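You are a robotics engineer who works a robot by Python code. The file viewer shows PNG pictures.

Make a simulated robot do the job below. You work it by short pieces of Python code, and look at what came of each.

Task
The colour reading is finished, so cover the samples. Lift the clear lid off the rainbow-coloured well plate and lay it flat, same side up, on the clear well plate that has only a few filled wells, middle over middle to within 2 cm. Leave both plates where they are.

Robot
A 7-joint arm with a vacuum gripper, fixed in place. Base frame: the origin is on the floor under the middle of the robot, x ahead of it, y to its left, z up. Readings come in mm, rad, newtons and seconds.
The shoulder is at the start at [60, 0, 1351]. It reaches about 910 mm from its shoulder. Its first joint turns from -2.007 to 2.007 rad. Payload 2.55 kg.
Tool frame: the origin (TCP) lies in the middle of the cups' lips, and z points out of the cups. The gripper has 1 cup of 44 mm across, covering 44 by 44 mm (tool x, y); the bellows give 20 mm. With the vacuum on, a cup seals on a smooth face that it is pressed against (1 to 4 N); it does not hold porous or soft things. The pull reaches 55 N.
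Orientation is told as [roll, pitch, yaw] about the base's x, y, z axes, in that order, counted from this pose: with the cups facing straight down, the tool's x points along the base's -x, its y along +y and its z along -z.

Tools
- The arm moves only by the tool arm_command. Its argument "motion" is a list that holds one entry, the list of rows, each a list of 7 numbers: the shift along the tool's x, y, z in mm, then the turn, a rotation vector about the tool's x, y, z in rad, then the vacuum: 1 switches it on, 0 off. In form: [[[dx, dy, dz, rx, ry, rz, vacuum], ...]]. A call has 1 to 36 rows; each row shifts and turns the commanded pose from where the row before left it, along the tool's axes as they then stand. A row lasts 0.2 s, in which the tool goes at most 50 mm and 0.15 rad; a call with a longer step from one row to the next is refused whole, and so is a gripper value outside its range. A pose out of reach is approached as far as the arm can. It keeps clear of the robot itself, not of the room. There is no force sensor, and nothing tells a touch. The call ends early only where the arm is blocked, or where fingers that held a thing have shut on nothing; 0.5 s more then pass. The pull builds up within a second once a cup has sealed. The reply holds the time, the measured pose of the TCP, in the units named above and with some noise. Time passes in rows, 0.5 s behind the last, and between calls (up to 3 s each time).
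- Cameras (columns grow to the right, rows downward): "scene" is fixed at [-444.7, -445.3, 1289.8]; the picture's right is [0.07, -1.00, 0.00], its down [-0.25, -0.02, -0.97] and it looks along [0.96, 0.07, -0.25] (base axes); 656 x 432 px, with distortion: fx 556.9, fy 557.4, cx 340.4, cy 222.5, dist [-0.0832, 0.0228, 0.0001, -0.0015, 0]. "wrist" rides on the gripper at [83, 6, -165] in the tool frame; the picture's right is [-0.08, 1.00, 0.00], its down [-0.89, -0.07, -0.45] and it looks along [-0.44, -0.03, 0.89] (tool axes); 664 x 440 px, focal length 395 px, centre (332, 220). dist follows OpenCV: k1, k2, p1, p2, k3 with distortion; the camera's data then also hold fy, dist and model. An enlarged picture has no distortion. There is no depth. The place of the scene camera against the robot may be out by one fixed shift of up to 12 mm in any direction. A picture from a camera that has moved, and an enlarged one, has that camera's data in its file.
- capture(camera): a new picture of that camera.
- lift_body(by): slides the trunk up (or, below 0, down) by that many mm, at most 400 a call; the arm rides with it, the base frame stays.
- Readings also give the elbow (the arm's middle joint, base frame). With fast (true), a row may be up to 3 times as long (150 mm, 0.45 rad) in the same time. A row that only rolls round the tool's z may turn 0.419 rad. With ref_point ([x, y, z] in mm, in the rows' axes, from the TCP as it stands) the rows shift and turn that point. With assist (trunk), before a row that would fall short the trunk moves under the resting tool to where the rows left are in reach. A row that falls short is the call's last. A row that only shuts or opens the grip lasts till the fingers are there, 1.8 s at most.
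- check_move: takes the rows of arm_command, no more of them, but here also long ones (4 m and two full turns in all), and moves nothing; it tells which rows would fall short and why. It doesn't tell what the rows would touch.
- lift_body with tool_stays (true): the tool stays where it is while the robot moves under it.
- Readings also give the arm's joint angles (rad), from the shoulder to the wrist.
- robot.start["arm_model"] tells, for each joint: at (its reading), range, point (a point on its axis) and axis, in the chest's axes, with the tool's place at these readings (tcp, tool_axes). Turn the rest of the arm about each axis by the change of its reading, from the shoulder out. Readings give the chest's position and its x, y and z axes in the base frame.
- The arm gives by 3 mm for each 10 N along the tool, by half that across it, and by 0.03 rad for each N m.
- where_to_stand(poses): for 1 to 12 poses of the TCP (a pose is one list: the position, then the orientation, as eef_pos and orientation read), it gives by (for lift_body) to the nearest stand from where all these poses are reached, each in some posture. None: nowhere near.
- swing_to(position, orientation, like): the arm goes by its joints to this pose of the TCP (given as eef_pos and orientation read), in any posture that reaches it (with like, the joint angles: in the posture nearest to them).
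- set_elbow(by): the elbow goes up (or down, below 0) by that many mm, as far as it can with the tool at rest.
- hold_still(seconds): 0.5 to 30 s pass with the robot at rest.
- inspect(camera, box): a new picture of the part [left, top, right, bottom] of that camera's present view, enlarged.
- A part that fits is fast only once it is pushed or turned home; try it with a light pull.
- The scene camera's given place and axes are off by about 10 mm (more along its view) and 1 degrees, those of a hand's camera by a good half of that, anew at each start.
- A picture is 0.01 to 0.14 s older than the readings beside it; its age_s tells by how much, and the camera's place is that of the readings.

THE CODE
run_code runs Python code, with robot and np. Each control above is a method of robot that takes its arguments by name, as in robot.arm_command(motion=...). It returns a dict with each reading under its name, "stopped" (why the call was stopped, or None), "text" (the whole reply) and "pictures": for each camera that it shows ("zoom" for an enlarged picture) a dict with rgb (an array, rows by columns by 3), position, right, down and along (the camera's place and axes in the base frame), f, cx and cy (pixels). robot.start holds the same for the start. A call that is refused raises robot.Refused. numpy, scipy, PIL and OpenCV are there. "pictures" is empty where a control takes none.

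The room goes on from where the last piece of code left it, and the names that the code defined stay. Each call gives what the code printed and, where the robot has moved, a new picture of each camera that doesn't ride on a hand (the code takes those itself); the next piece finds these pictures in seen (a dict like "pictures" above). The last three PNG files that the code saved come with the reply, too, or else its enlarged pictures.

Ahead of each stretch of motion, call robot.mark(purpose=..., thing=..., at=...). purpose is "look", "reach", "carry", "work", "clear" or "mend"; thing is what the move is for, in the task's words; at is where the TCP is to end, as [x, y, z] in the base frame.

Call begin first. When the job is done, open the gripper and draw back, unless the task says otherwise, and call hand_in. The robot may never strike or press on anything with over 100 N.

Request:
begin()

```text
The code runs in /workdir/runs/start0.
time: 0.0
eef_pos: [1.9, -428.3, 1120.0]
orientation: [0.001, 0.001, 0.001]
joint angles: [1.702, 0.33, 0.405, 1.62, 0.0, 0.787, -1.702]
elbow: [38.4, -183.6, 1592.7]
trunk travel left (down, up): [-903.0, 87.0]
chest position: [-0.8, 0.2, 1351.8]
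chest axes: [[1.0, 0.0, 0.0009], [0.0, 1.0, 0.0006], [-0.0009, -0.0006, 1.0]]
at 0 s; pictures: scene
```

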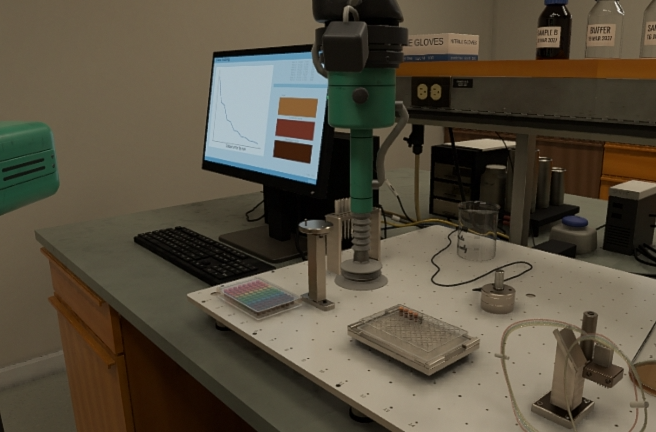

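```python
from PIL import Image
print(robot.start.keys())
for k,v in robot.start.items():
    if k!='pictures': print(k,v)
def camprint(p):
    print({k:(v if k!='rgb' else v.shape) for k,v in p.items()})
camprint(robot.start['pictures']['scene'])
w=robot.capture(camera='wrist')
w0=w['pictures']['wrist']; camprint(w0)
Image.fromarray(w0['rgb']).save('w0.png')
z1=robot.inspect(camera='scene',box=[200,255,330,340])['pictures']['zoom']; camprint(z1)
z2=robot.inspect(camera='scene',box=[330,285,495,393])['pictures']['zoom']; camprint(z2)
Image.fromarray(z1['rgb']).save('z1.png');Image.fromarray(z2['rgb']).save('z2.png')
```

```text
dict_keys(['stopped', 'text', 'time', 'eef_pos', 'orientation', 'joint angles', 'elbow', 'trunk travel left (down, up)', 'chest position', 'chest axes', 'pictures', 'arm_model'])
stopped None
text time: 0.0
eef_pos: [1.9, -428.3, 1120.0]
orientation: [0.001, 0.001, 0.001]
joint angles: [1.702, 0.33, 0.405, 1.62, 0.0, 0.787, -1.702]
elbow: [38.4, -183.6, 1592.7]
trunk travel left (down, up): [-903.0, 87.0]
chest position: [-0.8, 0.2, 1351.8]
chest axes: [[1.0, 0.0, 0.0009], [0.0, 1.0, 0.0006], [-0.0009, -0.0006, 1.0]]
time 0.0
eef_pos [1.9, -428.3, 1120.0]
orientation [0.001, 0.001, 0.001]
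joint angles [1.702, 0.33, 0.405, 1.62, 0.0, 0.787, -1.702]
elbow [38.4, -183.6, 1592.7]
trunk travel left (down, up) [-903.0, 87.0]
chest position [-0.8, 0.2, 1351.8]
chest axes [[1.0, 0.0, 0.0009], [0.0, 1.0, 0.0006], [-0.0009, -0.0006, 1.0]]
arm_model {'at': [1.70187, 0.33004, 0.40544, 1.61897, -0.00017, 0.78697, -1.70187], 'range': [[-1.95477, 1.95477], [-0.31416, 2.70526], [-0.45379, 1.65806], [0.03491, 2.56563], [-2.86234, 2.86234], [-2.00713, 0.95993], [-3.00197, 3.00197]], 'point': [[61.1, 0.7, -99.8], [61.2, 0.8, 0.2], [54.7, -49.6, 148.6], [37.6, -180.2, 241.0], [24.9, -276.3, 195.0], [4.8, -427.4, 43.2], [4.7, -427.4, -26.8]], 'axis': [[-0.0009, -0.0006, -1.0], [0.9914, -0.1308, -0.0008], [0.9914, -0.1308, -0.0008], [0.9914, -0.1308, -0.0008], [-0.0933, -0.7026, -0.7055], [0.9914, -0.1307, -0.0009], [-0.001, -0.0005, -1.0]], 'slides': [False, False, False, False, False, False, False], 'tcp': [4.5, -427.5, -229.8], 'tool_axes': [[-1.0, 0.0001, 0.001], [0.0001, 1.0, -0.0005], [-0.001, -0.0005, -1.0]]}
{'position': array([-444.7, -445.3, 1289.8]), 'right': array([ 0.0696, -0.9976,  0.    ]), 'down': array([-0.2536, -0.0177, -0.9672]), 'along': array([ 0.9648,  0.0673, -0.2542]), 'f': 556.9, 'cx': 340.4, 'cy': 222.5, 'fy': 557.4, 'dist': array([-0.0832,  0.0228,  0.0001, -0.0015,  0.    ]), 'model': 'radial', 'age_s': 0.024, 'rgb': (432, 656, 3)}
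{'position': array([ -80.6, -420.7, 1284.7]), 'right': array([8.110e-02, 9.967e-01, 5.000e-04]), 'down': array([ 0.8921, -0.0727,  0.4459]), 'along': array([ 0.4445, -0.0357, -0.8951]), 'f': 395.2, 'cx': 332.0, 'cy': 220.0, 'age_s': 0.034, 'rgb': (440, 664, 3)}
{'position': array([-444.7, -445.3, 1289.8]), 'right': array([ 0.0696, -0.9976,  0.    ]), 'down': array([-0.2536, -0.0177, -0.9672]), 'along': array([ 0.9648,  0.0673, -0.2542]), 'f': 2787.8, 'cx': 707.8, 'cy': -158.7, 'age_s': 0.024, 'rgb': (437, 656, 3)}
{'position': array([-444.7, -445.3, 1289.8]), 'right': array([ 0.0696, -0.9976,  0.    ]), 'down': array([-0.2536, -0.0177, -0.9672]), 'along': array([ 0.9648,  0.0673, -0.2542]), 'f': 2182.3, 'cx': 40.6, 'cy': -242.7, 'age_s': 0.024, 'rgb': (437, 656, 3)}
at 0 s; pictures: w0.png, z1.png, z2.png
```

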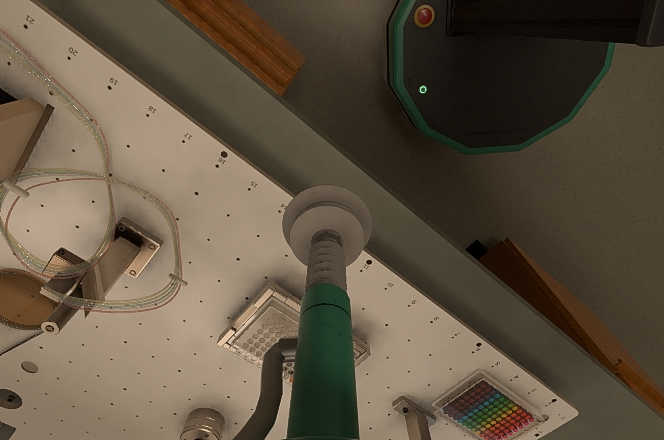

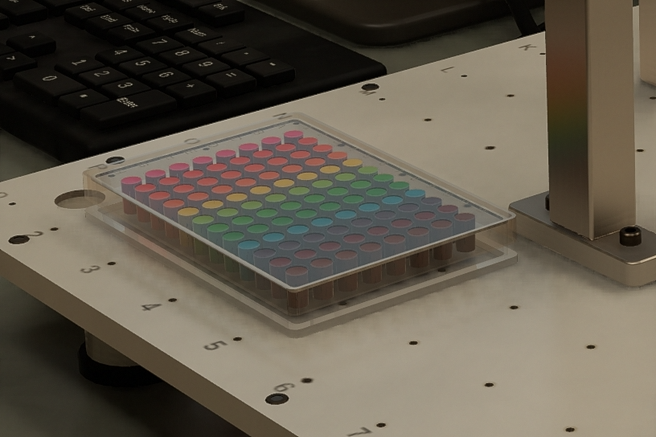

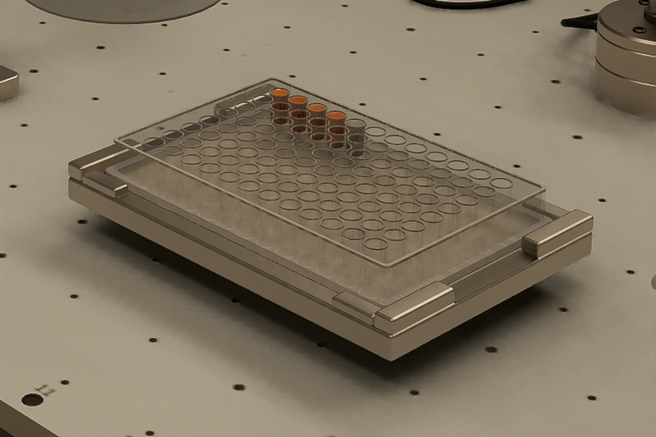

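```python
wz1=robot.inspect(camera='wrist',box=[420,350,556,440])['pictures']['zoom']; camprint(wz1)
wz2=robot.inspect(camera='wrist',box=[205,275,385,395])['pictures']['zoom']; camprint(wz2)
z1=robot.inspect(camera='scene',box=[205,262,314,334])['pictures']['zoom']; camprint(z1)
def sv(p,n,s=2):
    im=Image.fromarray(p['rgb']); im.resize((im.width*s,im.height*s),Image.LANCZOS).save(n)
sv(wz1,'wz1.png');sv(wz2,'wz2.png');sv(z1,'z1.png')
```

```text
{'position': array([ -80.6, -420.7, 1284.7]), 'right': array([8.110e-02, 9.967e-01, 5.000e-04]), 'down': array([ 0.8921, -0.0727,  0.4459]), 'along': array([ 0.4445, -0.0357, -0.8951]), 'f': 1929.7, 'cx': -429.6, 'cy': -634.1, 'age_s': 0.034, 'rgb': (440, 664, 3)}
{'position': array([ -80.6, -420.7, 1284.7]), 'right': array([8.110e-02, 9.967e-01, 5.000e-04]), 'down': array([ 0.8921, -0.0727,  0.4459]), 'along': array([ 0.4445, -0.0357, -0.8951]), 'f': 1449.2, 'cx': 467.7, 'cy': -201.7, 'age_s': 0.034, 'rgb': (440, 664, 3)}
{'position': array([-444.7, -445.3, 1289.8]), 'right': array([ 0.0696, -0.9976,  0.    ]), 'down': array([-0.2536, -0.0177, -0.9672]), 'along': array([ 0.9648,  0.0673, -0.2542]), 'f': 3325.4, 'cx': 813.6, 'cy': -234.4, 'age_s': 0.024, 'rgb': (437, 656, 3)}
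at 0 s; pictures: wz1.png, wz2.png, z1.png
```

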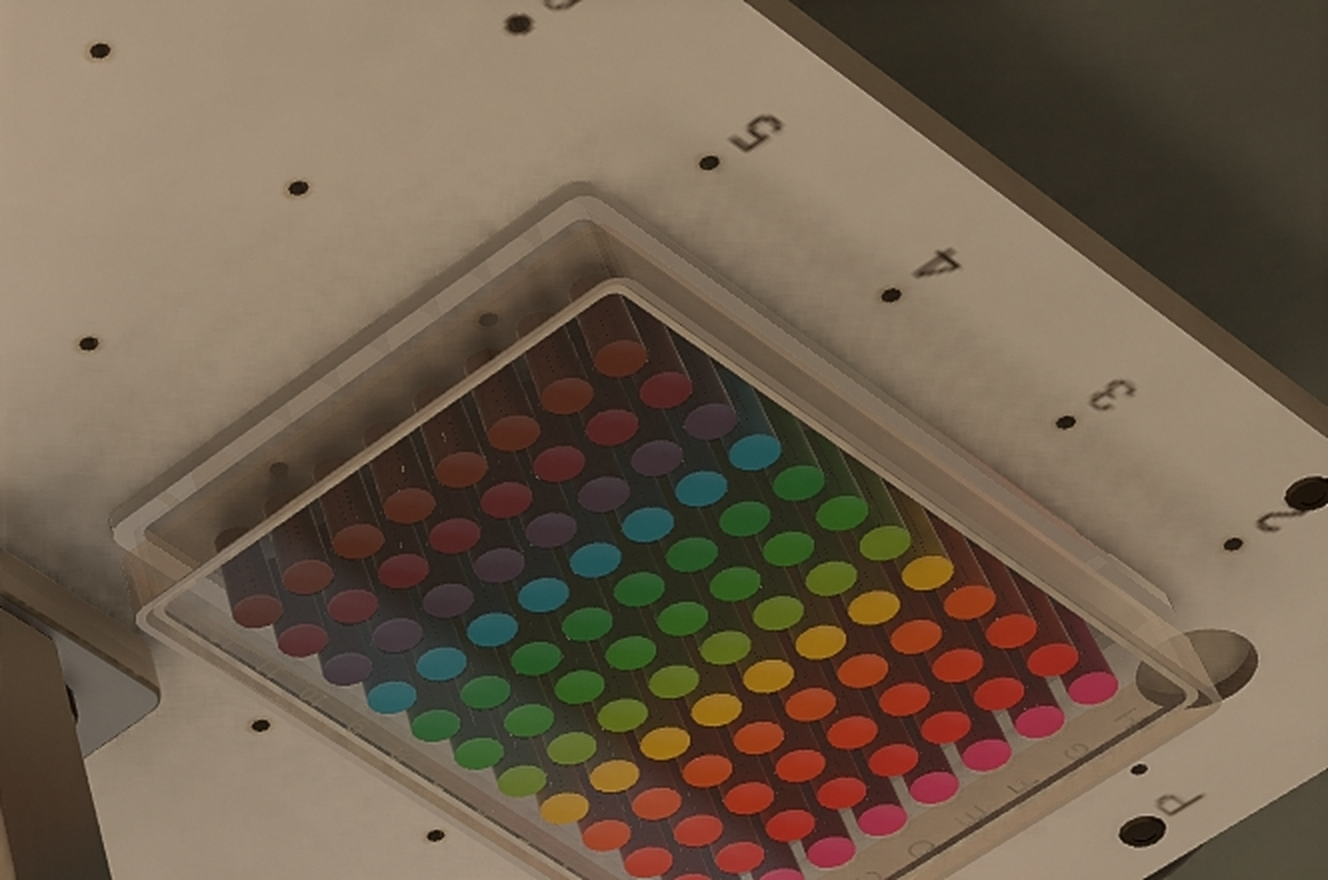

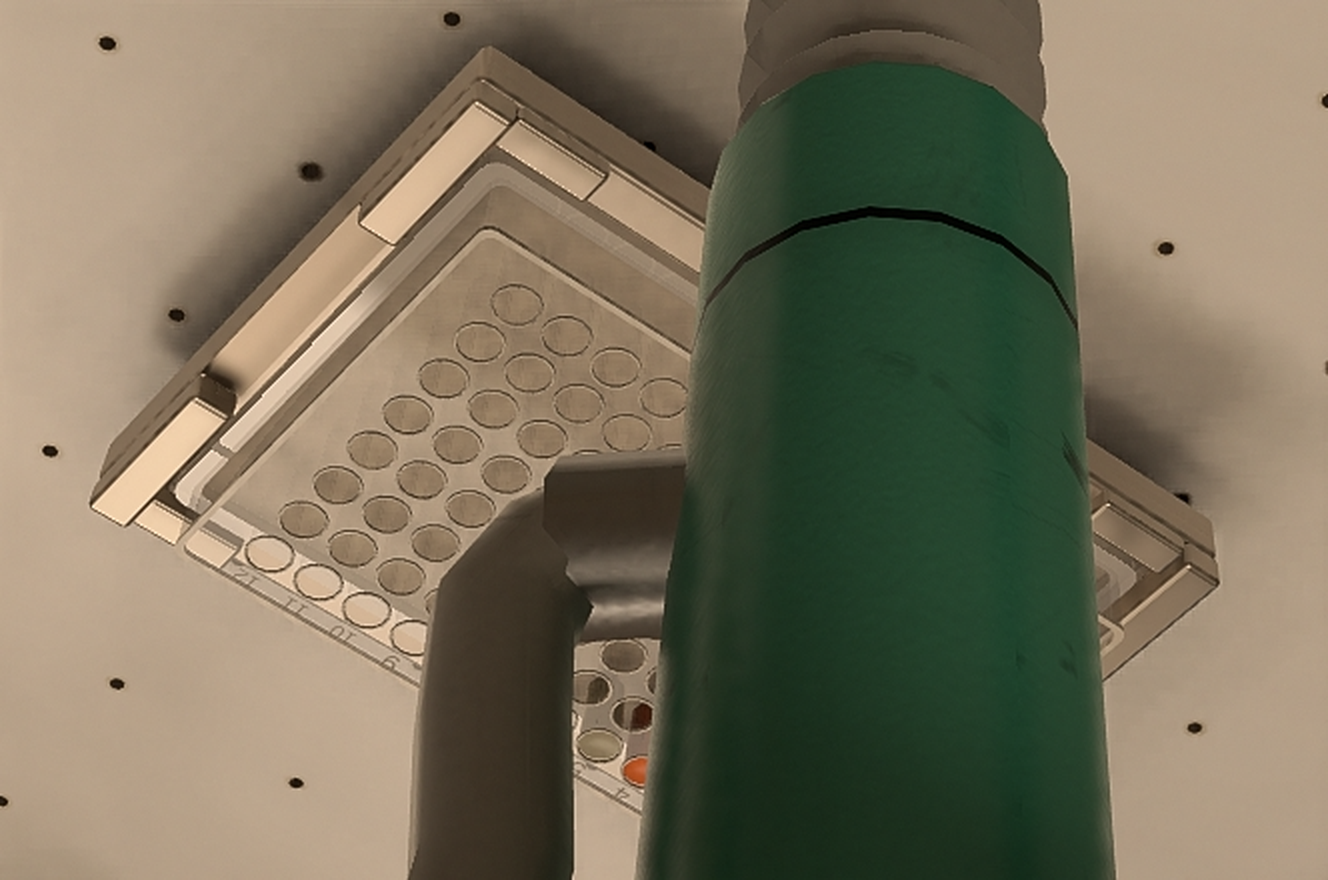

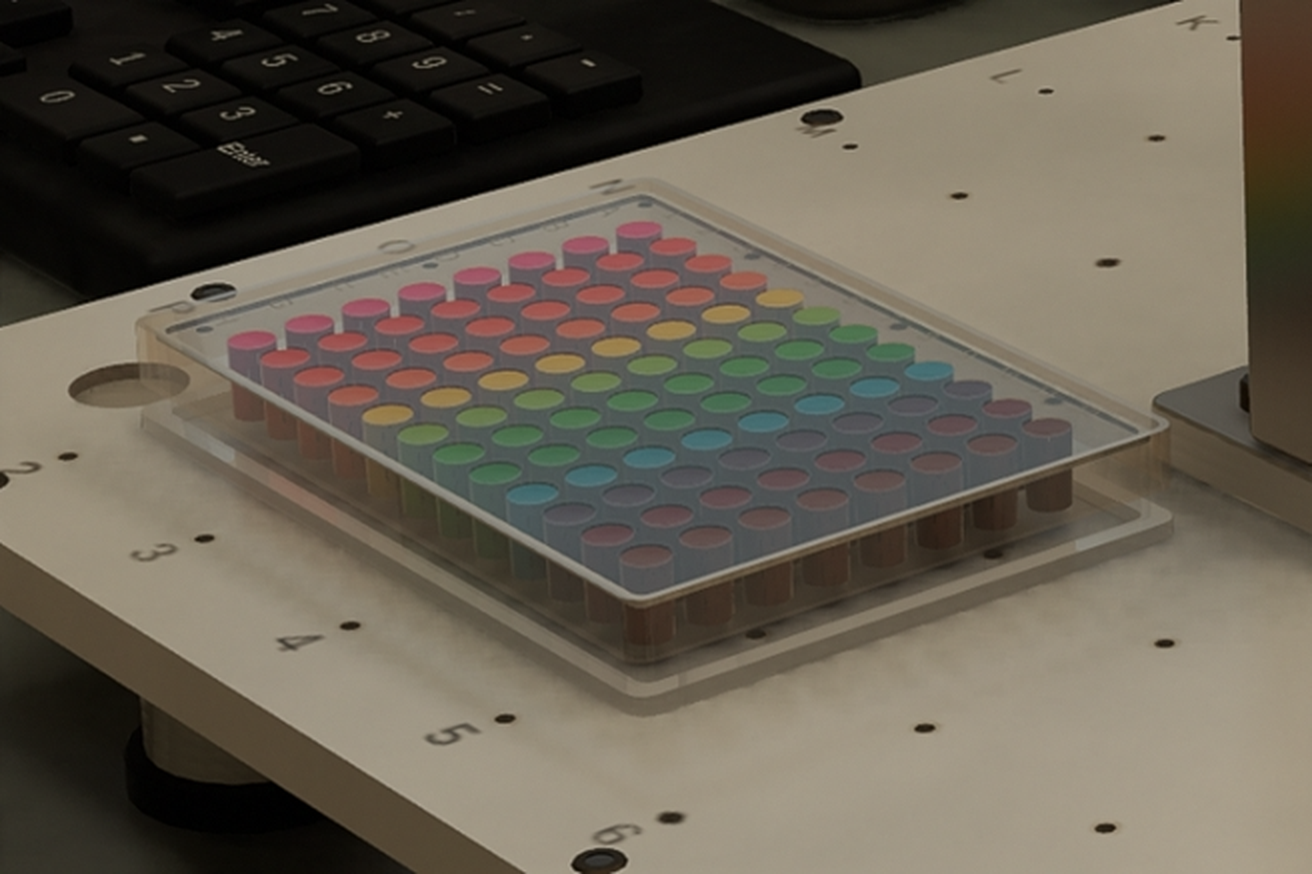

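```python
np.set_printoptions(precision=2,suppress=True)
def ray(p,uv,s=2):
    u=(uv[0]+0.5)/s-0.5; v=(uv[1]+0.5)/s-0.5
    d=np.array(p['along'])+np.array(p['right'])*(u-p['cx'])/p['f']+np.array(p['down'])*(v-p['cy'])/p.get('fy',p['f'])
    return np.array(p['position'],float), d/np.linalg.norm(d)
def tri(rs):
    A=np.zeros((3,3));b=np.zeros(3)
    for o,d in rs:
        M=np.eye(3)-np.outer(d,d);A+=M;b+=M@o
    X=np.linalg.solve(A,b)
    return X,[np.linalg.norm(np.cross(X-o,d)) for o,d in rs]
def onz(r,z):
    o,d=r; return o+d*(z-o[2])/d[2]
P={'h2':((68,456),(1232,544)),'h3':((204,538),(1065,422)),'h4':((350,625),(891,295)),'h5':((505,718),(709,162)),'h6':((671,817),(517,24)),
'h6b':((924,728),(298,187)),'h6c':((1164,643),(88,343)),'h7b':((1105,828),(99,50)),
'H12':((646,556),(620,357)),'A12':((1047,427),(257,610)),'H1':((252,340),(1093,687)),'lidnear':((637,603),(617,283)),'lidR':((1165,427),(140,617))}
T={}
for k,(a,b) in P.items():
    X,e=tri([ray(z1,a),ray(wz1,b)]);T[k]=X;print(k,X,np.array(e))
print(np.linalg.norm(T['H12']-T['A12'])/7,np.linalg.norm(T['H12']-T['H1'])/11, np.linalg.norm(T['h2']-T['h6'])/4)
z2=robot.inspect(camera='scene',box=[340,290,490,390])['pictures']['zoom']; camprint(z2)
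sv(z2,'z2.png')
z3=robot.inspect(camera='scene',box=[270,180,450,320])['pictures']['zoom']; camprint(z3)
sv(z3,'z3.png')
sv(w0,'w0.png')
```

```text
h2 [ 382.71 -177.58  936.12] [3.38 3.38]
h3 [ 356.92 -203.4   936.27] [3.01 3.01]
h4 [ 331.2  -229.28  936.43] [2.54 2.54]
h5 [ 305.74 -255.04  936.37] [2.08 2.08]
h6 [ 280.79 -280.83  936.03] [1.69 1.69]
h6b [ 303.21 -307.25  938.36] [1.14 1.14]
h6c [ 325.54 -333.49  940.67] [0.59 0.59]
h7b [ 278.9  -332.78  937.64] [0.61 0.61]
H12 [ 319.91 -270.28  952.47] [1.99 1.99]
A12 [ 355.9  -314.66  956.75] [1.01 1.01]
H1 [ 387.21 -202.49  952.12] [3.12 3.12]
lidnear [ 308.57 -271.38  951.19] [1.83 1.83]
lidR [ 354.25 -329.99  957.98] [0.61 0.61]
8.185729168730974 8.684431981278623 36.271220776172996
{'position': array([-444.7, -445.3, 1289.8]), 'right': array([ 0.07, -1.  ,  0.  ]), 'down': array([-0.25, -0.02, -0.97]), 'along': array([ 0.96,  0.07, -0.25]), 'f': 2381.4, 'cx': 3.9, 'cy': -288.7, 'age_s': 0.024, 'rgb': (437, 656, 3)}
{'position': array([-444.7, -445.3, 1289.8]), 'right': array([ 0.07, -1.  ,  0.  ]), 'down': array([-0.25, -0.02, -0.97]), 'along': array([ 0.96,  0.07, -0.25]), 'f': 1731.8, 'cx': 266.1, 'cy': 132.5, 'age_s': 0.024, 'rgb': (437, 656, 3)}
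at 0 s; pictures: z2.png, z3.png, w0.png
```

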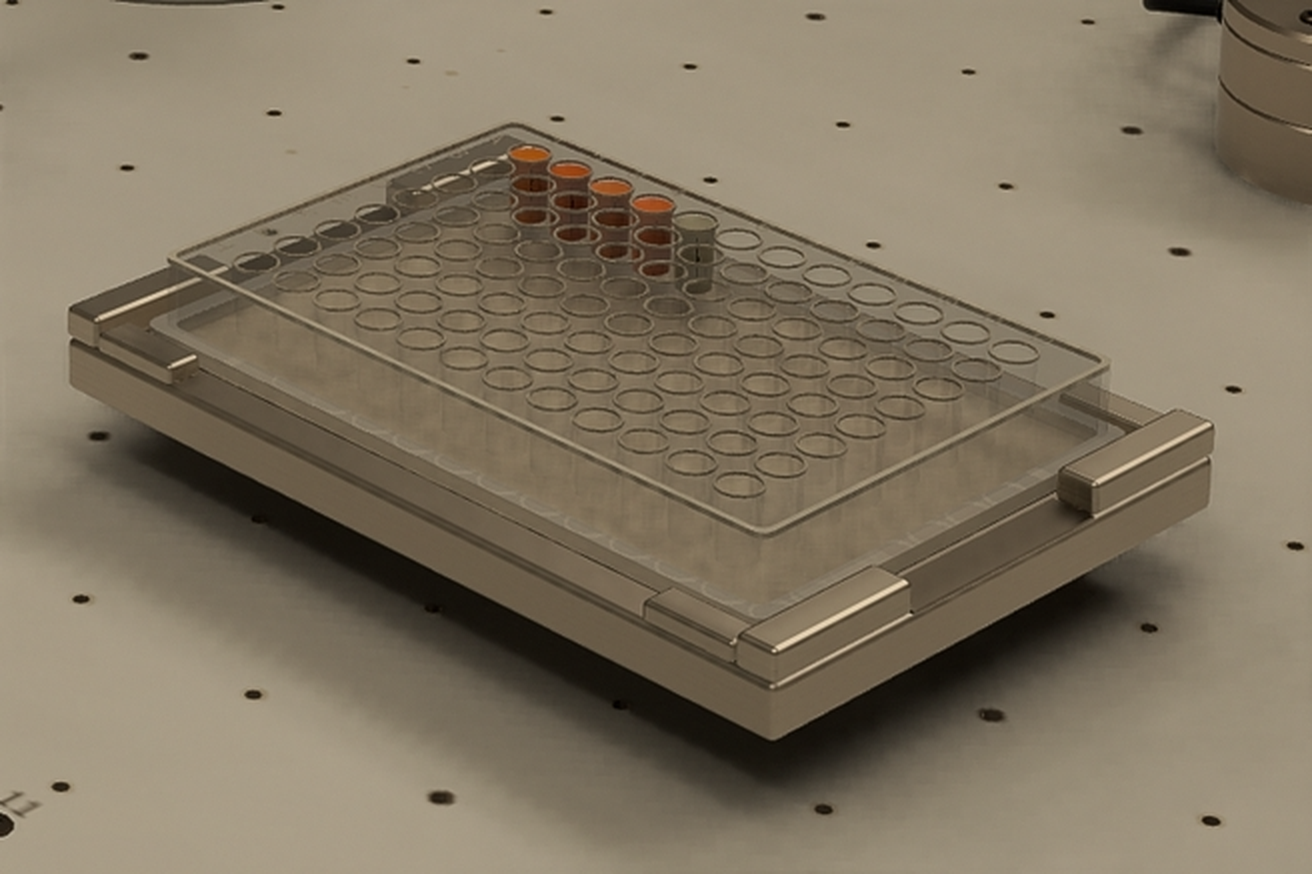

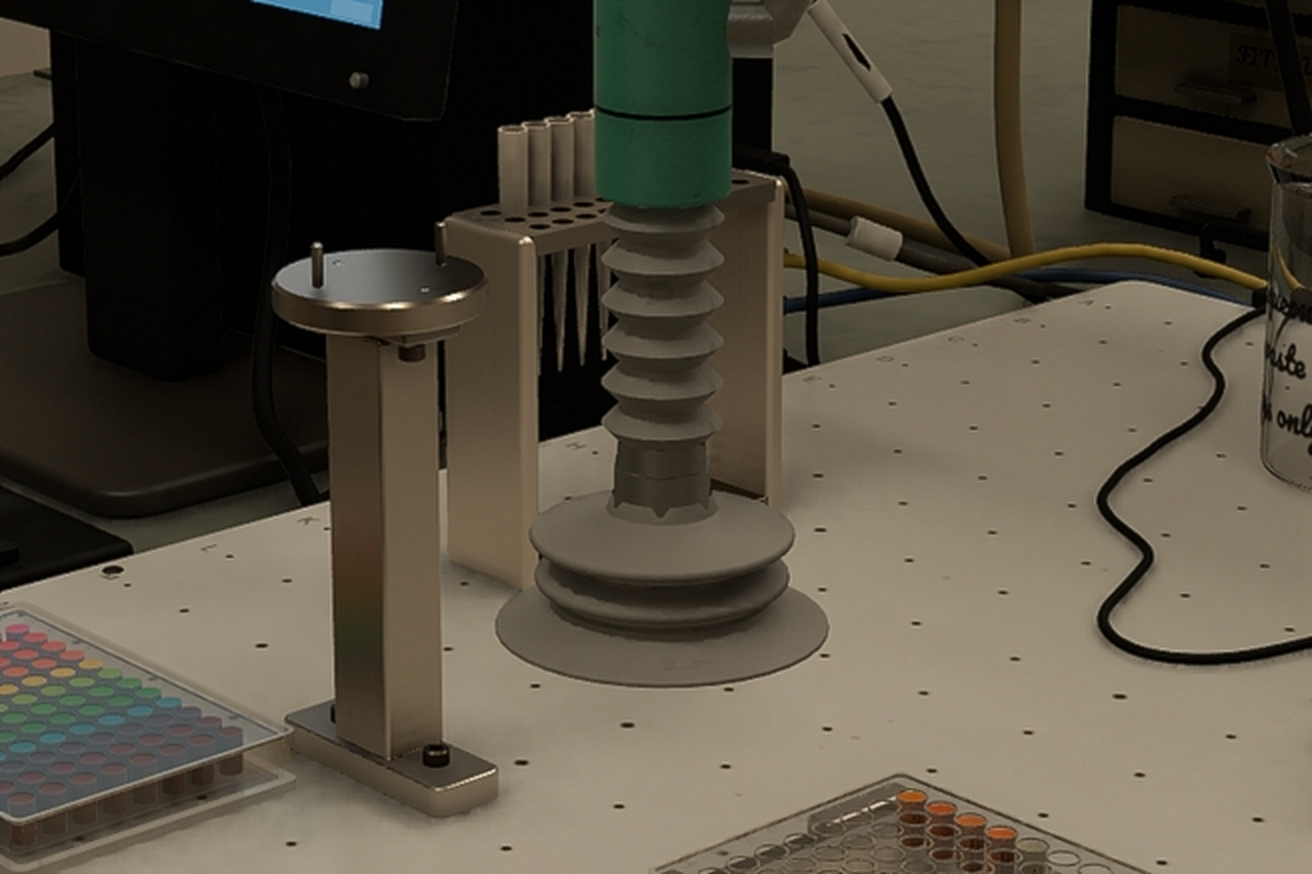

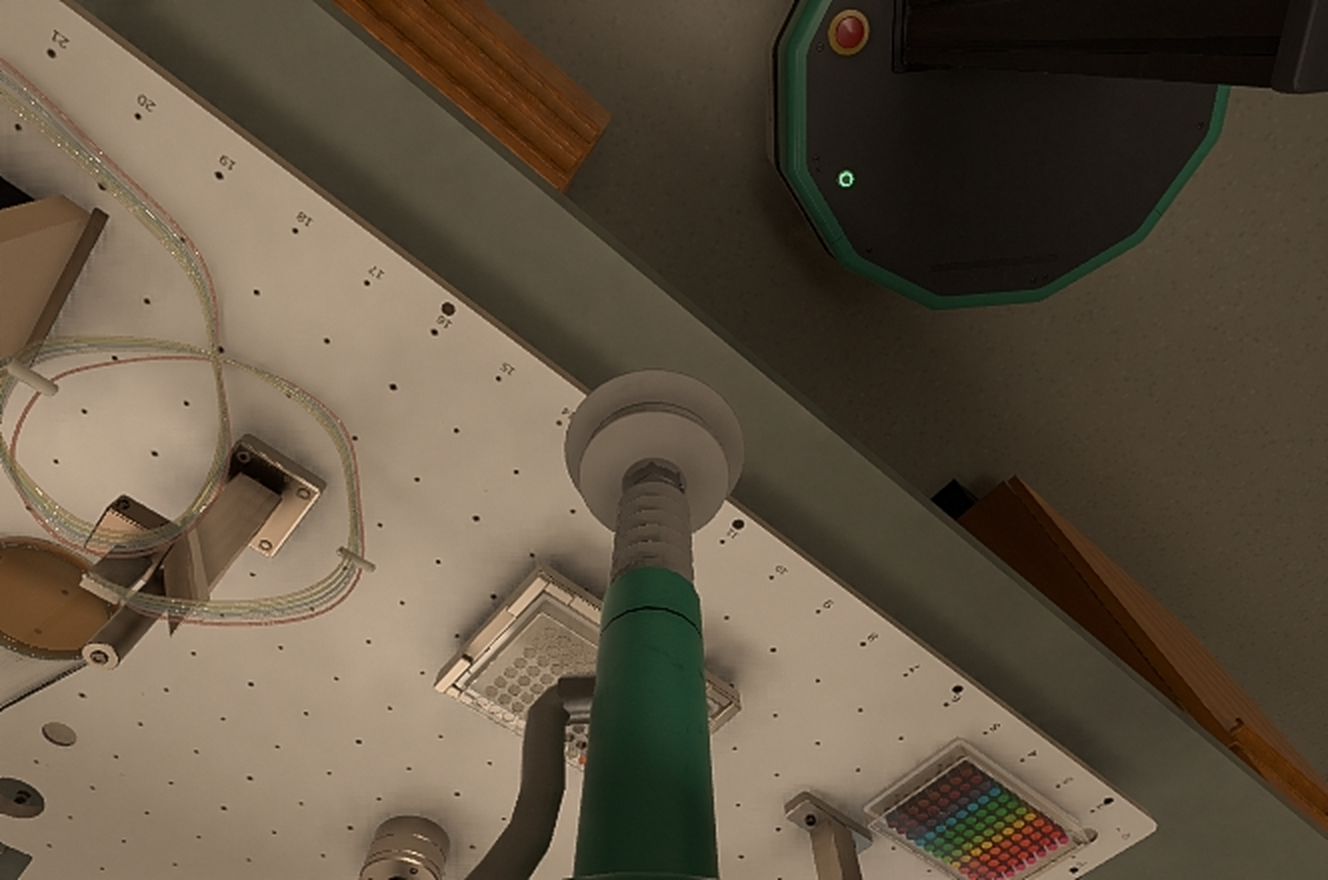

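```python
import cv2
from scipy import ndimage as ndi
def norm(p,uv,s=2):
    u=(uv[0]+0.5)/s-0.5; v=(uv[1]+0.5)/s-0.5
    return np.array([(u-p['cx'])/p['f'],(v-p['cy'])/p.get('fy',p['f'])])
def blobs(p,k=21,amin=4,amax=250):
    g=cv2.cvtColor(p['rgb'],cv2.COLOR_RGB2GRAY)
    bg=cv2.medianBlur(g,k).astype(float)
    r=1-g/np.maximum(bg,1)
    lab,n=ndi.label((r>0.3)&(bg>70))
    out=[]
    for i,sl in enumerate(ndi.find_objects(lab)):
        m=lab[sl]==i+1
        a=m.sum()
        if a<amin or a>amax or a<0.5*m.size: continue
        y0,y1,x0,x1=sl[0].start-2,sl[0].stop+2,sl[1].start-2,sl[1].stop+2
        if y0<3 or x0<3 or y1>g.shape[0]-3 or x1>g.shape[1]-3: continue
        big=g[y0-2:y1+2,x0-2:x1+2].astype(float)
        ring=np.r_[big[0],big[-1],big[:,0],big[:,-1]]
        if ring.std()>0.08*ring.mean(): continue
        w=np.clip(r[y0:y1,x0:x1]-0.12,0,None)
        yy,xx=np.mgrid[y0:y1,x0:x1]
        out.append(norm(p,((w*xx).sum()/w.sum(),(w*yy).sum()/w.sum()),1))
    return out
sb=[];st=[]
for x in range(180,600,140):
    for y in (215,320):
        p=robot.inspect(camera='scene',box=[x,y,min(x+165,656),y+110])['pictures']['zoom'];st.append(p);sb+=blobs(p)
wb=[];wt=[]
for x,y in [(0,0),(0,140),(0,292),(180,140),(180,292),(370,230),(370,292)]:
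    p=robot.inspect(camera='wrist',box=[x,y,x+222,y+147])['pictures']['zoom'];wt.append(p);wb+=blobs(p,31)
sb=np.array(sb);wb=np.array(wb);print(len(sb),len(wb))
ids={'h2':(2,0),'h3':(3,0),'h4':(4,0),'h5':(5,0),'h6':(6,0),'h6b':(6,1),'h6c':(6,2),'h7b':(7,1)}
def grow(seedg,seedn,B,tol=0.15):
    G=np.array(seedg,float);N=np.array(seedn)
    c=G.mean(0)
    for R in [3,4,5,6,8,10,13,16,22,22]:
        H,_=cv2.findHomography(N,G,0)
        g=cv2.perspectiveTransform(B[None],H)[0]
        gi=np.round(g); ok=(np.abs(g-gi).max(1)<tol)&(np.linalg.norm(gi-c,axis=1)<R)&(gi[:,1]>=0)&(gi[:,0]>=1)&(gi[:,1]<=15)
        G=gi[ok];N=B[ok]
        if R<6: G=np.r_[G,seedg];N=np.r_[N,seedn]
    print(len(G),np.abs(g-gi)[ok].mean(0),np.abs(g-gi)[ok].max(0),G.min(0),G.max(0))
    return G,N
sG,sN=grow(list(ids.values()),[norm(z1,P[k][0]) for k in ids],sb)
wG,wN=grow(list(ids.values()),[norm(wz1,P[k][1]) for k in ids],wb)
cupw=robot.inspect(camera='wrist',box=[255,175,405,275])['pictures']['zoom']
cups=robot.inspect(camera='scene',box=[308,230,417,302])['pictures']['zoom']
sv(cupw,'cupw.png');sv(cups,'cups.png')
```

```text
203 124
164 [0.   0.01] [0.08 0.14] [2. 0.] [18. 15.]
118 [0. 0.] [0.03 0.13] [2. 0.] [21. 13.]
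at 0 s; pictures: cupw.png, cups.png
```

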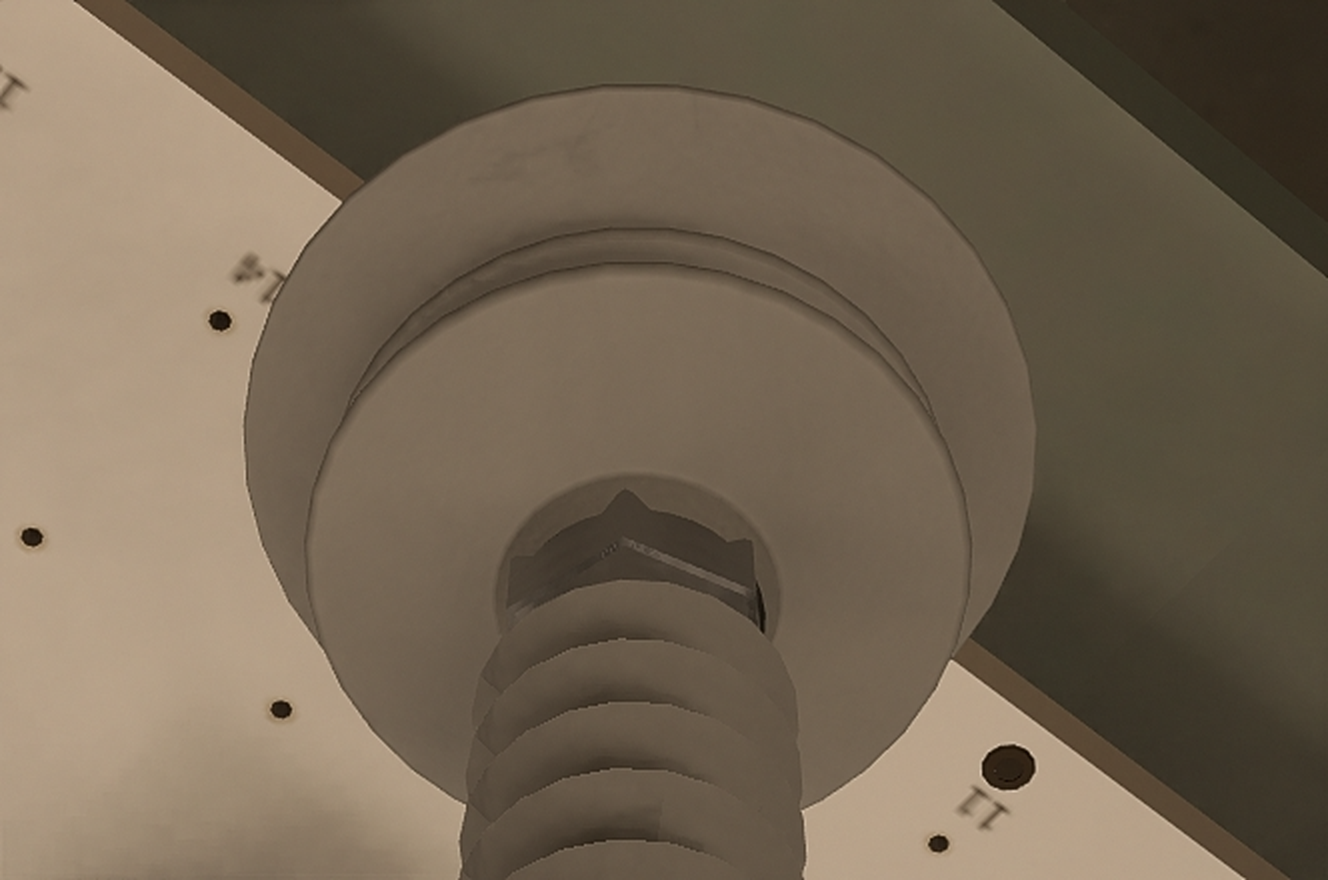

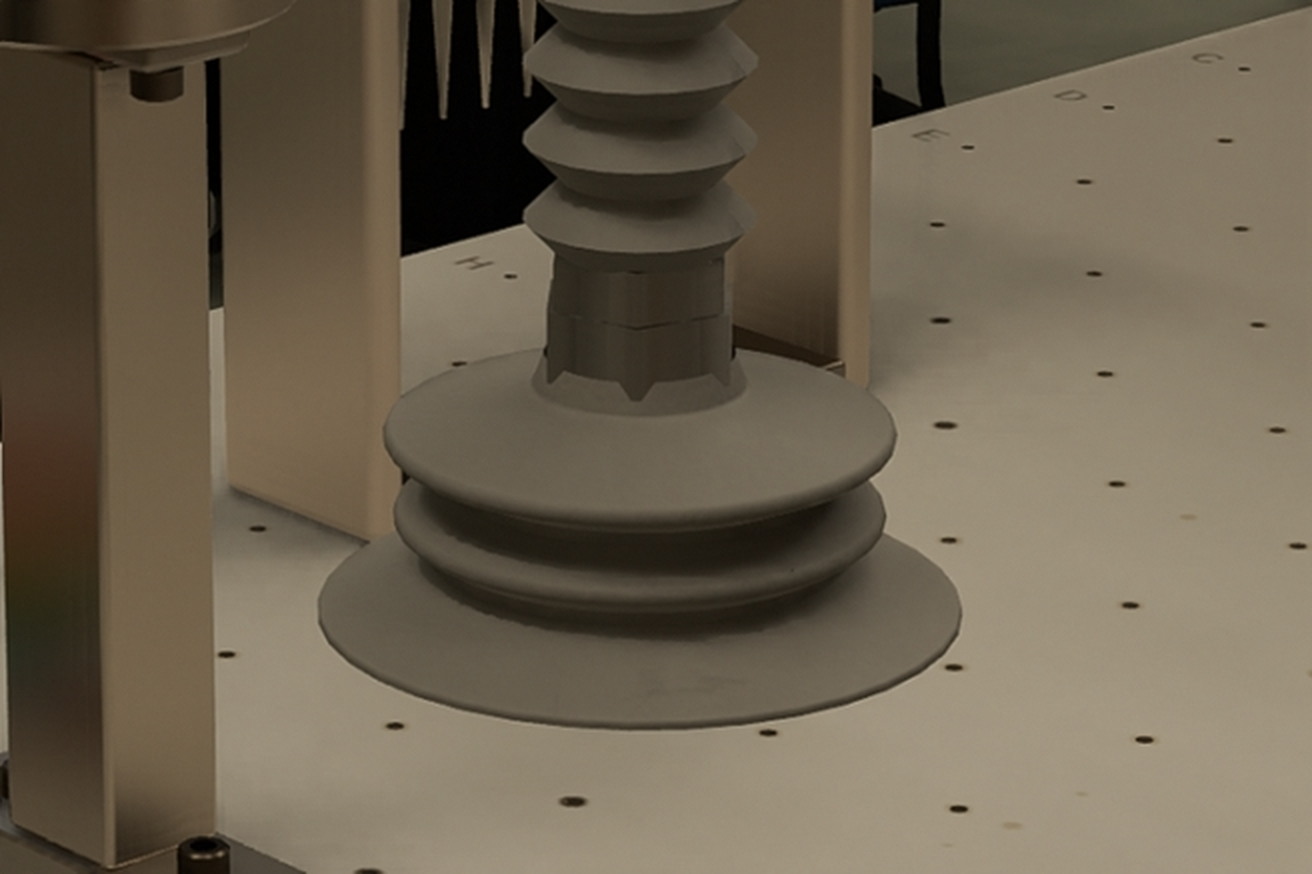

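```python
from scipy.optimize import least_squares
from scipy.spatial.transform import Rotation as Rot
R0=np.diag([-1.,1,-1])
def Rtool(o): return Rot.from_euler('xyz',o).as_matrix()@R0
def camR(p):
    M=np.c_[p['right'],p['down'],p['along']];U,_,Vt=np.linalg.svd(M);return U@Vt
rimw=[norm(cupw,q) for q in [(640,85),(500,110),(400,162),(300,255),(258,345),(244,430),(258,530),(290,600),(750,98),(880,156),(975,245),(1022,340),(1036,435),(1020,540),(990,610)]]
rims=[norm(cups,q) for q in [(319,608),(335,570),(335,645),(400,686),(500,716),(640,729),(780,717),(880,688),(945,648),(962,608),(945,572)]]
tcp0=np.array(robot.start['eef_pos'])
def cam(x,p,kind):
    d=x[0:6] if kind=='s' else x[6:12]
    R=camR(p)
    return np.array(p['position'])+R@d[:3], R@Rot.from_rotvec(d[3:]).as_matrix()
def gridpts(x,G):
    x0,y0,z0,yaw,a,b=x[12:18]
    u=np.array([np.cos(yaw),np.sin(yaw),0]);v=np.array([-np.sin(yaw),np.cos(yaw),0])
    return np.array([x0,y0,z0])+np.outer((G[:,0]-6)*a,u)+np.outer(G[:,1]*b,v)
def proj(c,X):
    q=(X-c[0])@c[1]; return q[...,:2]/q[...,2:]
def backz(c,N,z):
    N=np.atleast_2d(N);d=np.c_[N,np.ones(len(N))]@c[1].T
    return c[0]+d*((z-c[0][2])/d[:,2])[:,None]
gobs=[(z1,'s',sG,sN),(wz1,'w',wG,wN)]
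robs=[(cupw,'w',rimw,tcp0),(cups,'s',rims,tcp0)]
def res(x):
    r=[x[0:3]/[10,10,14],x[3:6]/0.017,x[6:9]/5,x[9:12]/0.01,[(x[18]-21.5)/1.0]]
    for p,k,G,N in gobs: r.append(((proj(cam(x,p,k),gridpts(x,G))-N)/0.0006).ravel())
    for p,k,N,t in robs:
        X=backz(cam(x,p,k),N,t[2]+0.3); r.append((np.linalg.norm(X[:,:2]-t[:2],axis=1)-x[18])/0.6)
    return np.concatenate(r)
x=np.r_[np.zeros(12),280,-280,936,np.radians(-135),36.3,36.3,22]
s=least_squares(res,x,loss='soft_l1',x_scale='jac');x=s.x
np.set_printoptions(precision=3,suppress=True)
print(x);print(np.sqrt(np.diag(np.linalg.inv(s.jac.T@s.jac))));print(np.degrees(x[15]),np.median(np.abs(s.fun)),s.fun[-26:])
def cray(p,k,uv,s=2):
    c=cam(x,p,k);d=c[1]@np.r_[norm(p,uv,s),1];return c[0],d/np.linalg.norm(d)
def report():
    for k,(a,b) in P.items():
        X,e=tri([cray(z1,'s',a),cray(wz1,'w',b)]);T[k]=X;print(k,X,np.array(e))
    print(np.linalg.norm(T['H12']-T['A12'])/7,np.linalg.norm(T['H12']-T['H1'])/11)
    for k,(a,b) in P2.items():
        X,e=tri([cray(z2,'s',a),cray(wz2,'w',b)]);T[k]=X;print(k,X,np.array(e))
    print(np.linalg.norm(T['cH12']-T['cA12'])/7)
P2={'cH12':((739,485),(517,304)),'cA12':((1015,351),(269,553)),'cA5':((695,221),(599,746)),'cnear':((765,533),(488,229)),'cR':((1110,360),(178,547)),'cL':((167,257),(1124,634))}
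report()
```

```text
[  -1.098    1.636   28.319   -0.005   -0.002    0.007    0.936   -2.636
   -4.903   -0.001    0.002    0.     278.212 -279.594  938.071   -2.354
   35.9     35.91    21.537]
[ 3.434  1.495 13.553  0.     0.008  0.002  0.73   0.292  5.729  0.
  0.004  0.007  8.506  5.078  5.557  0.008  1.091  1.092  0.655]
-134.8697885542251 0.0677651966992284 [ 0.082 -0.175 -0.399  0.002 -0.11  -0.086 -0.083 -0.17   0.19   0.196
  0.301  0.125 -0.063 -0.029  0.228 -0.373  0.001 -0.406 -0.416  0.182
  0.483  0.18  -0.28  -0.079  0.181  0.567]
h2 [ 379.785 -177.824  937.954] [0.078 0.078]
h3 [ 354.449 -203.193  937.945] [0.05 0.05]
h4 [ 328.94  -228.714  938.08 ] [0.099 0.099]
h5 [ 303.465 -254.189  938.144] [0.098 0.098]
h6 [ 278.278 -279.731  938.088] [0.01 0.01]
h6b [ 303.751 -304.885  937.973] [0.044 0.044]
h6c [ 329.338 -330.227  937.925] [0.015 0.015]
h7b [ 278.506 -330.374  937.94 ] [0.032 0.032]
H12 [ 320.843 -268.229  951.773] [0.065 0.065]
A12 [ 363.785 -310.7    951.62 ] [0.117 0.117]
H1 [ 387.968 -201.004  951.518] [0.148 0.148]
lidnear [ 308.554 -269.624  951.172] [0.195 0.195]
lidR [ 362.953 -325.93   952.304] [0.168 0.168]
8.62813267123166 8.636394004812372
cH12 [ 176.704 -498.043  972.232] [0.048 0.048]
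cA12 [ 219.339 -540.729  972.46 ] [0.14 0.14]
cA5 [ 262.54  -498.001  972.099] [0.011 0.011]
cnear [ 163.693 -500.335  971.979] [0.212 0.212]
cR [ 217.214 -553.837  972.387] [0.244 0.244]
cL [ 246.744 -417.41   971.41 ] [0.076 0.076]
8.618842876789206
at 0 s; pictures: none, as the robot has not moved
```

```python
zb=x[14]
for n,q in {'foot near':(390,758),'foot L':(335,736),'foot R':(442,742)}.items(): print(n,onz(cray(z3,'s',q),zb+10))
pc=(onz(cray(z3,'s',(335,736)),zb+10)+onz(cray(z3,'s',(442,742)),zb+10))/2
for n,q in {'disc c':(380,277),'disc L':(272,280),'disc R':(487,280),'pin':(441,222),'pin2':(317,243)}.items():
    o,d=cray(z3,'s',q);print(n,o+d*(pc[0]-o[0])/d[0])
state={'p':tcp0.copy(),'R':Rtool([0,0,0])}
def ease(n):
    t=np.arange(1,n+1)/n; return (1-np.cos(np.pi*t))/2
def rows_for(pts,vac):
    rows=[];p=state['p']
    for i,q in enumerate(pts):
        v=vac[i] if hasattr(vac,'__len__') else vac
        rows.append([float(a) for a in state['R'].T@(q-p)]+[0,0,0,int(v)]);p=q
    return rows
def bez(ctrl,n):
    from math import comb
    ctrl=np.array(ctrl,float);m=len(ctrl)-1;t=np.linspace(0,1,500)
    C=sum(np.outer(comb(m,i)*t**i*(1-t)**(m-i),ctrl[i]) for i in range(m+1))
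    L=np.r_[0,np.cumsum(np.linalg.norm(np.diff(C,axis=0),axis=1))]
    return np.stack([np.interp(ease(n)*L[-1],L,C[:,k]) for k in range(3)],1)
hov=np.array([388,-250.5,1005.])
pts=bez([tcp0,[200,-320,1120],[375,-245,1090],hov],16)
print(pts)
print(robot.check_move(motion=[rows_for(pts,0)])['text'])
```

```text
foot near [ 357.936 -350.688  948.071]
foot L [ 370.83  -335.641  948.071]
foot R [ 368.452 -362.349  948.071]
disc c [ 369.641 -349.169 1065.773]
disc L [ 369.641 -323.345 1064.736]
disc R [ 369.641 -374.61  1065.331]
pin [ 369.641 -363.886 1079.377]
pin2 [ 369.641 -334.33  1073.942]
[[   5.815 -426.162 1119.996]
 [  17.423 -419.856 1119.938]
 [  36.314 -409.691 1119.689]
 [  61.812 -396.165 1119.032]
 [  92.988 -379.921 1117.683]
 [ 128.681 -361.722 1115.308]
 [ 167.528 -342.406 1111.537]
 [ 207.998 -322.855 1105.976]
 [ 248.421 -303.971 1098.225]
 [ 287.01  -286.662 1087.888]
 [ 321.843 -271.844 1074.62 ]
 [ 350.796 -260.452 1058.305]
 [ 371.596 -253.326 1039.725]
 [ 383.011 -250.501 1021.884]
 [ 387.177 -250.286 1009.378]
 [ 388.    -250.5   1005.   ]]
every row is in reach
at 0 s; pictures: scene
```

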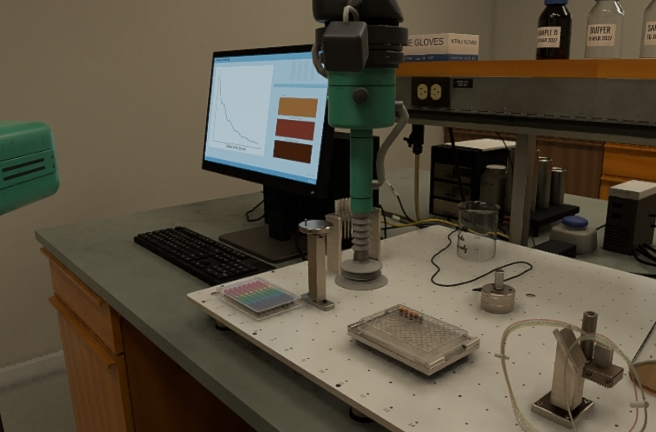

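```python
def go(pts,vac):
    r=robot.arm_command(motion=[rows_for(pts,vac)])
    state['p']=np.array(pts[-1],float)
    print(r['text'],r['stopped'],'cmd',state['p']);return r
robot.mark(purpose='reach',thing='clear lid on the rainbow-coloured well plate',at=[388,-250.5,945])
r1=go(pts,0)
w1=robot.capture(camera='wrist')['pictures']['wrist'];camprint(w1);sv(w1,'w1.png')
s1=robot.inspect(camera='scene',box=[190,225,340,325])['pictures']['zoom'];sv(s1,'s1.png')
```

```text
time: 4.5
eef_pos: [387.9, -251.0, 1006.3]
orientation: [0.001, 0.001, 0.001]
joint angles: [0.653, 0.497, 0.539, 1.597, 0.002, 0.508, -0.654]
elbow: [241.2, -141.0, 1536.2]
joints allow a turn about the tool's z of: [3.665, -2.269]
trunk travel left (down, up): [-903.0, 87.0]
chest position: [0.6, 0.3, 1351.6]
chest axes: [[1.0, 0.0, -0.0007], [0.0, 1.0, 0.0], [0.0007, 0.0, 1.0]] None cmd [ 388.  -250.5 1005. ]
{'position': array([ 305.9, -244.6, 1169.7]), 'right': array([0.08 , 0.997, 0.001]), 'down': array([ 0.892, -0.072,  0.446]), 'along': array([ 0.444, -0.035, -0.895]), 'f': 395.2, 'cx': 332.0, 'cy': 220.0, 'age_s': 0.043, 'rgb': (440, 664, 3)}
at 4 s; pictures: scene, w1.png, s1.png
```

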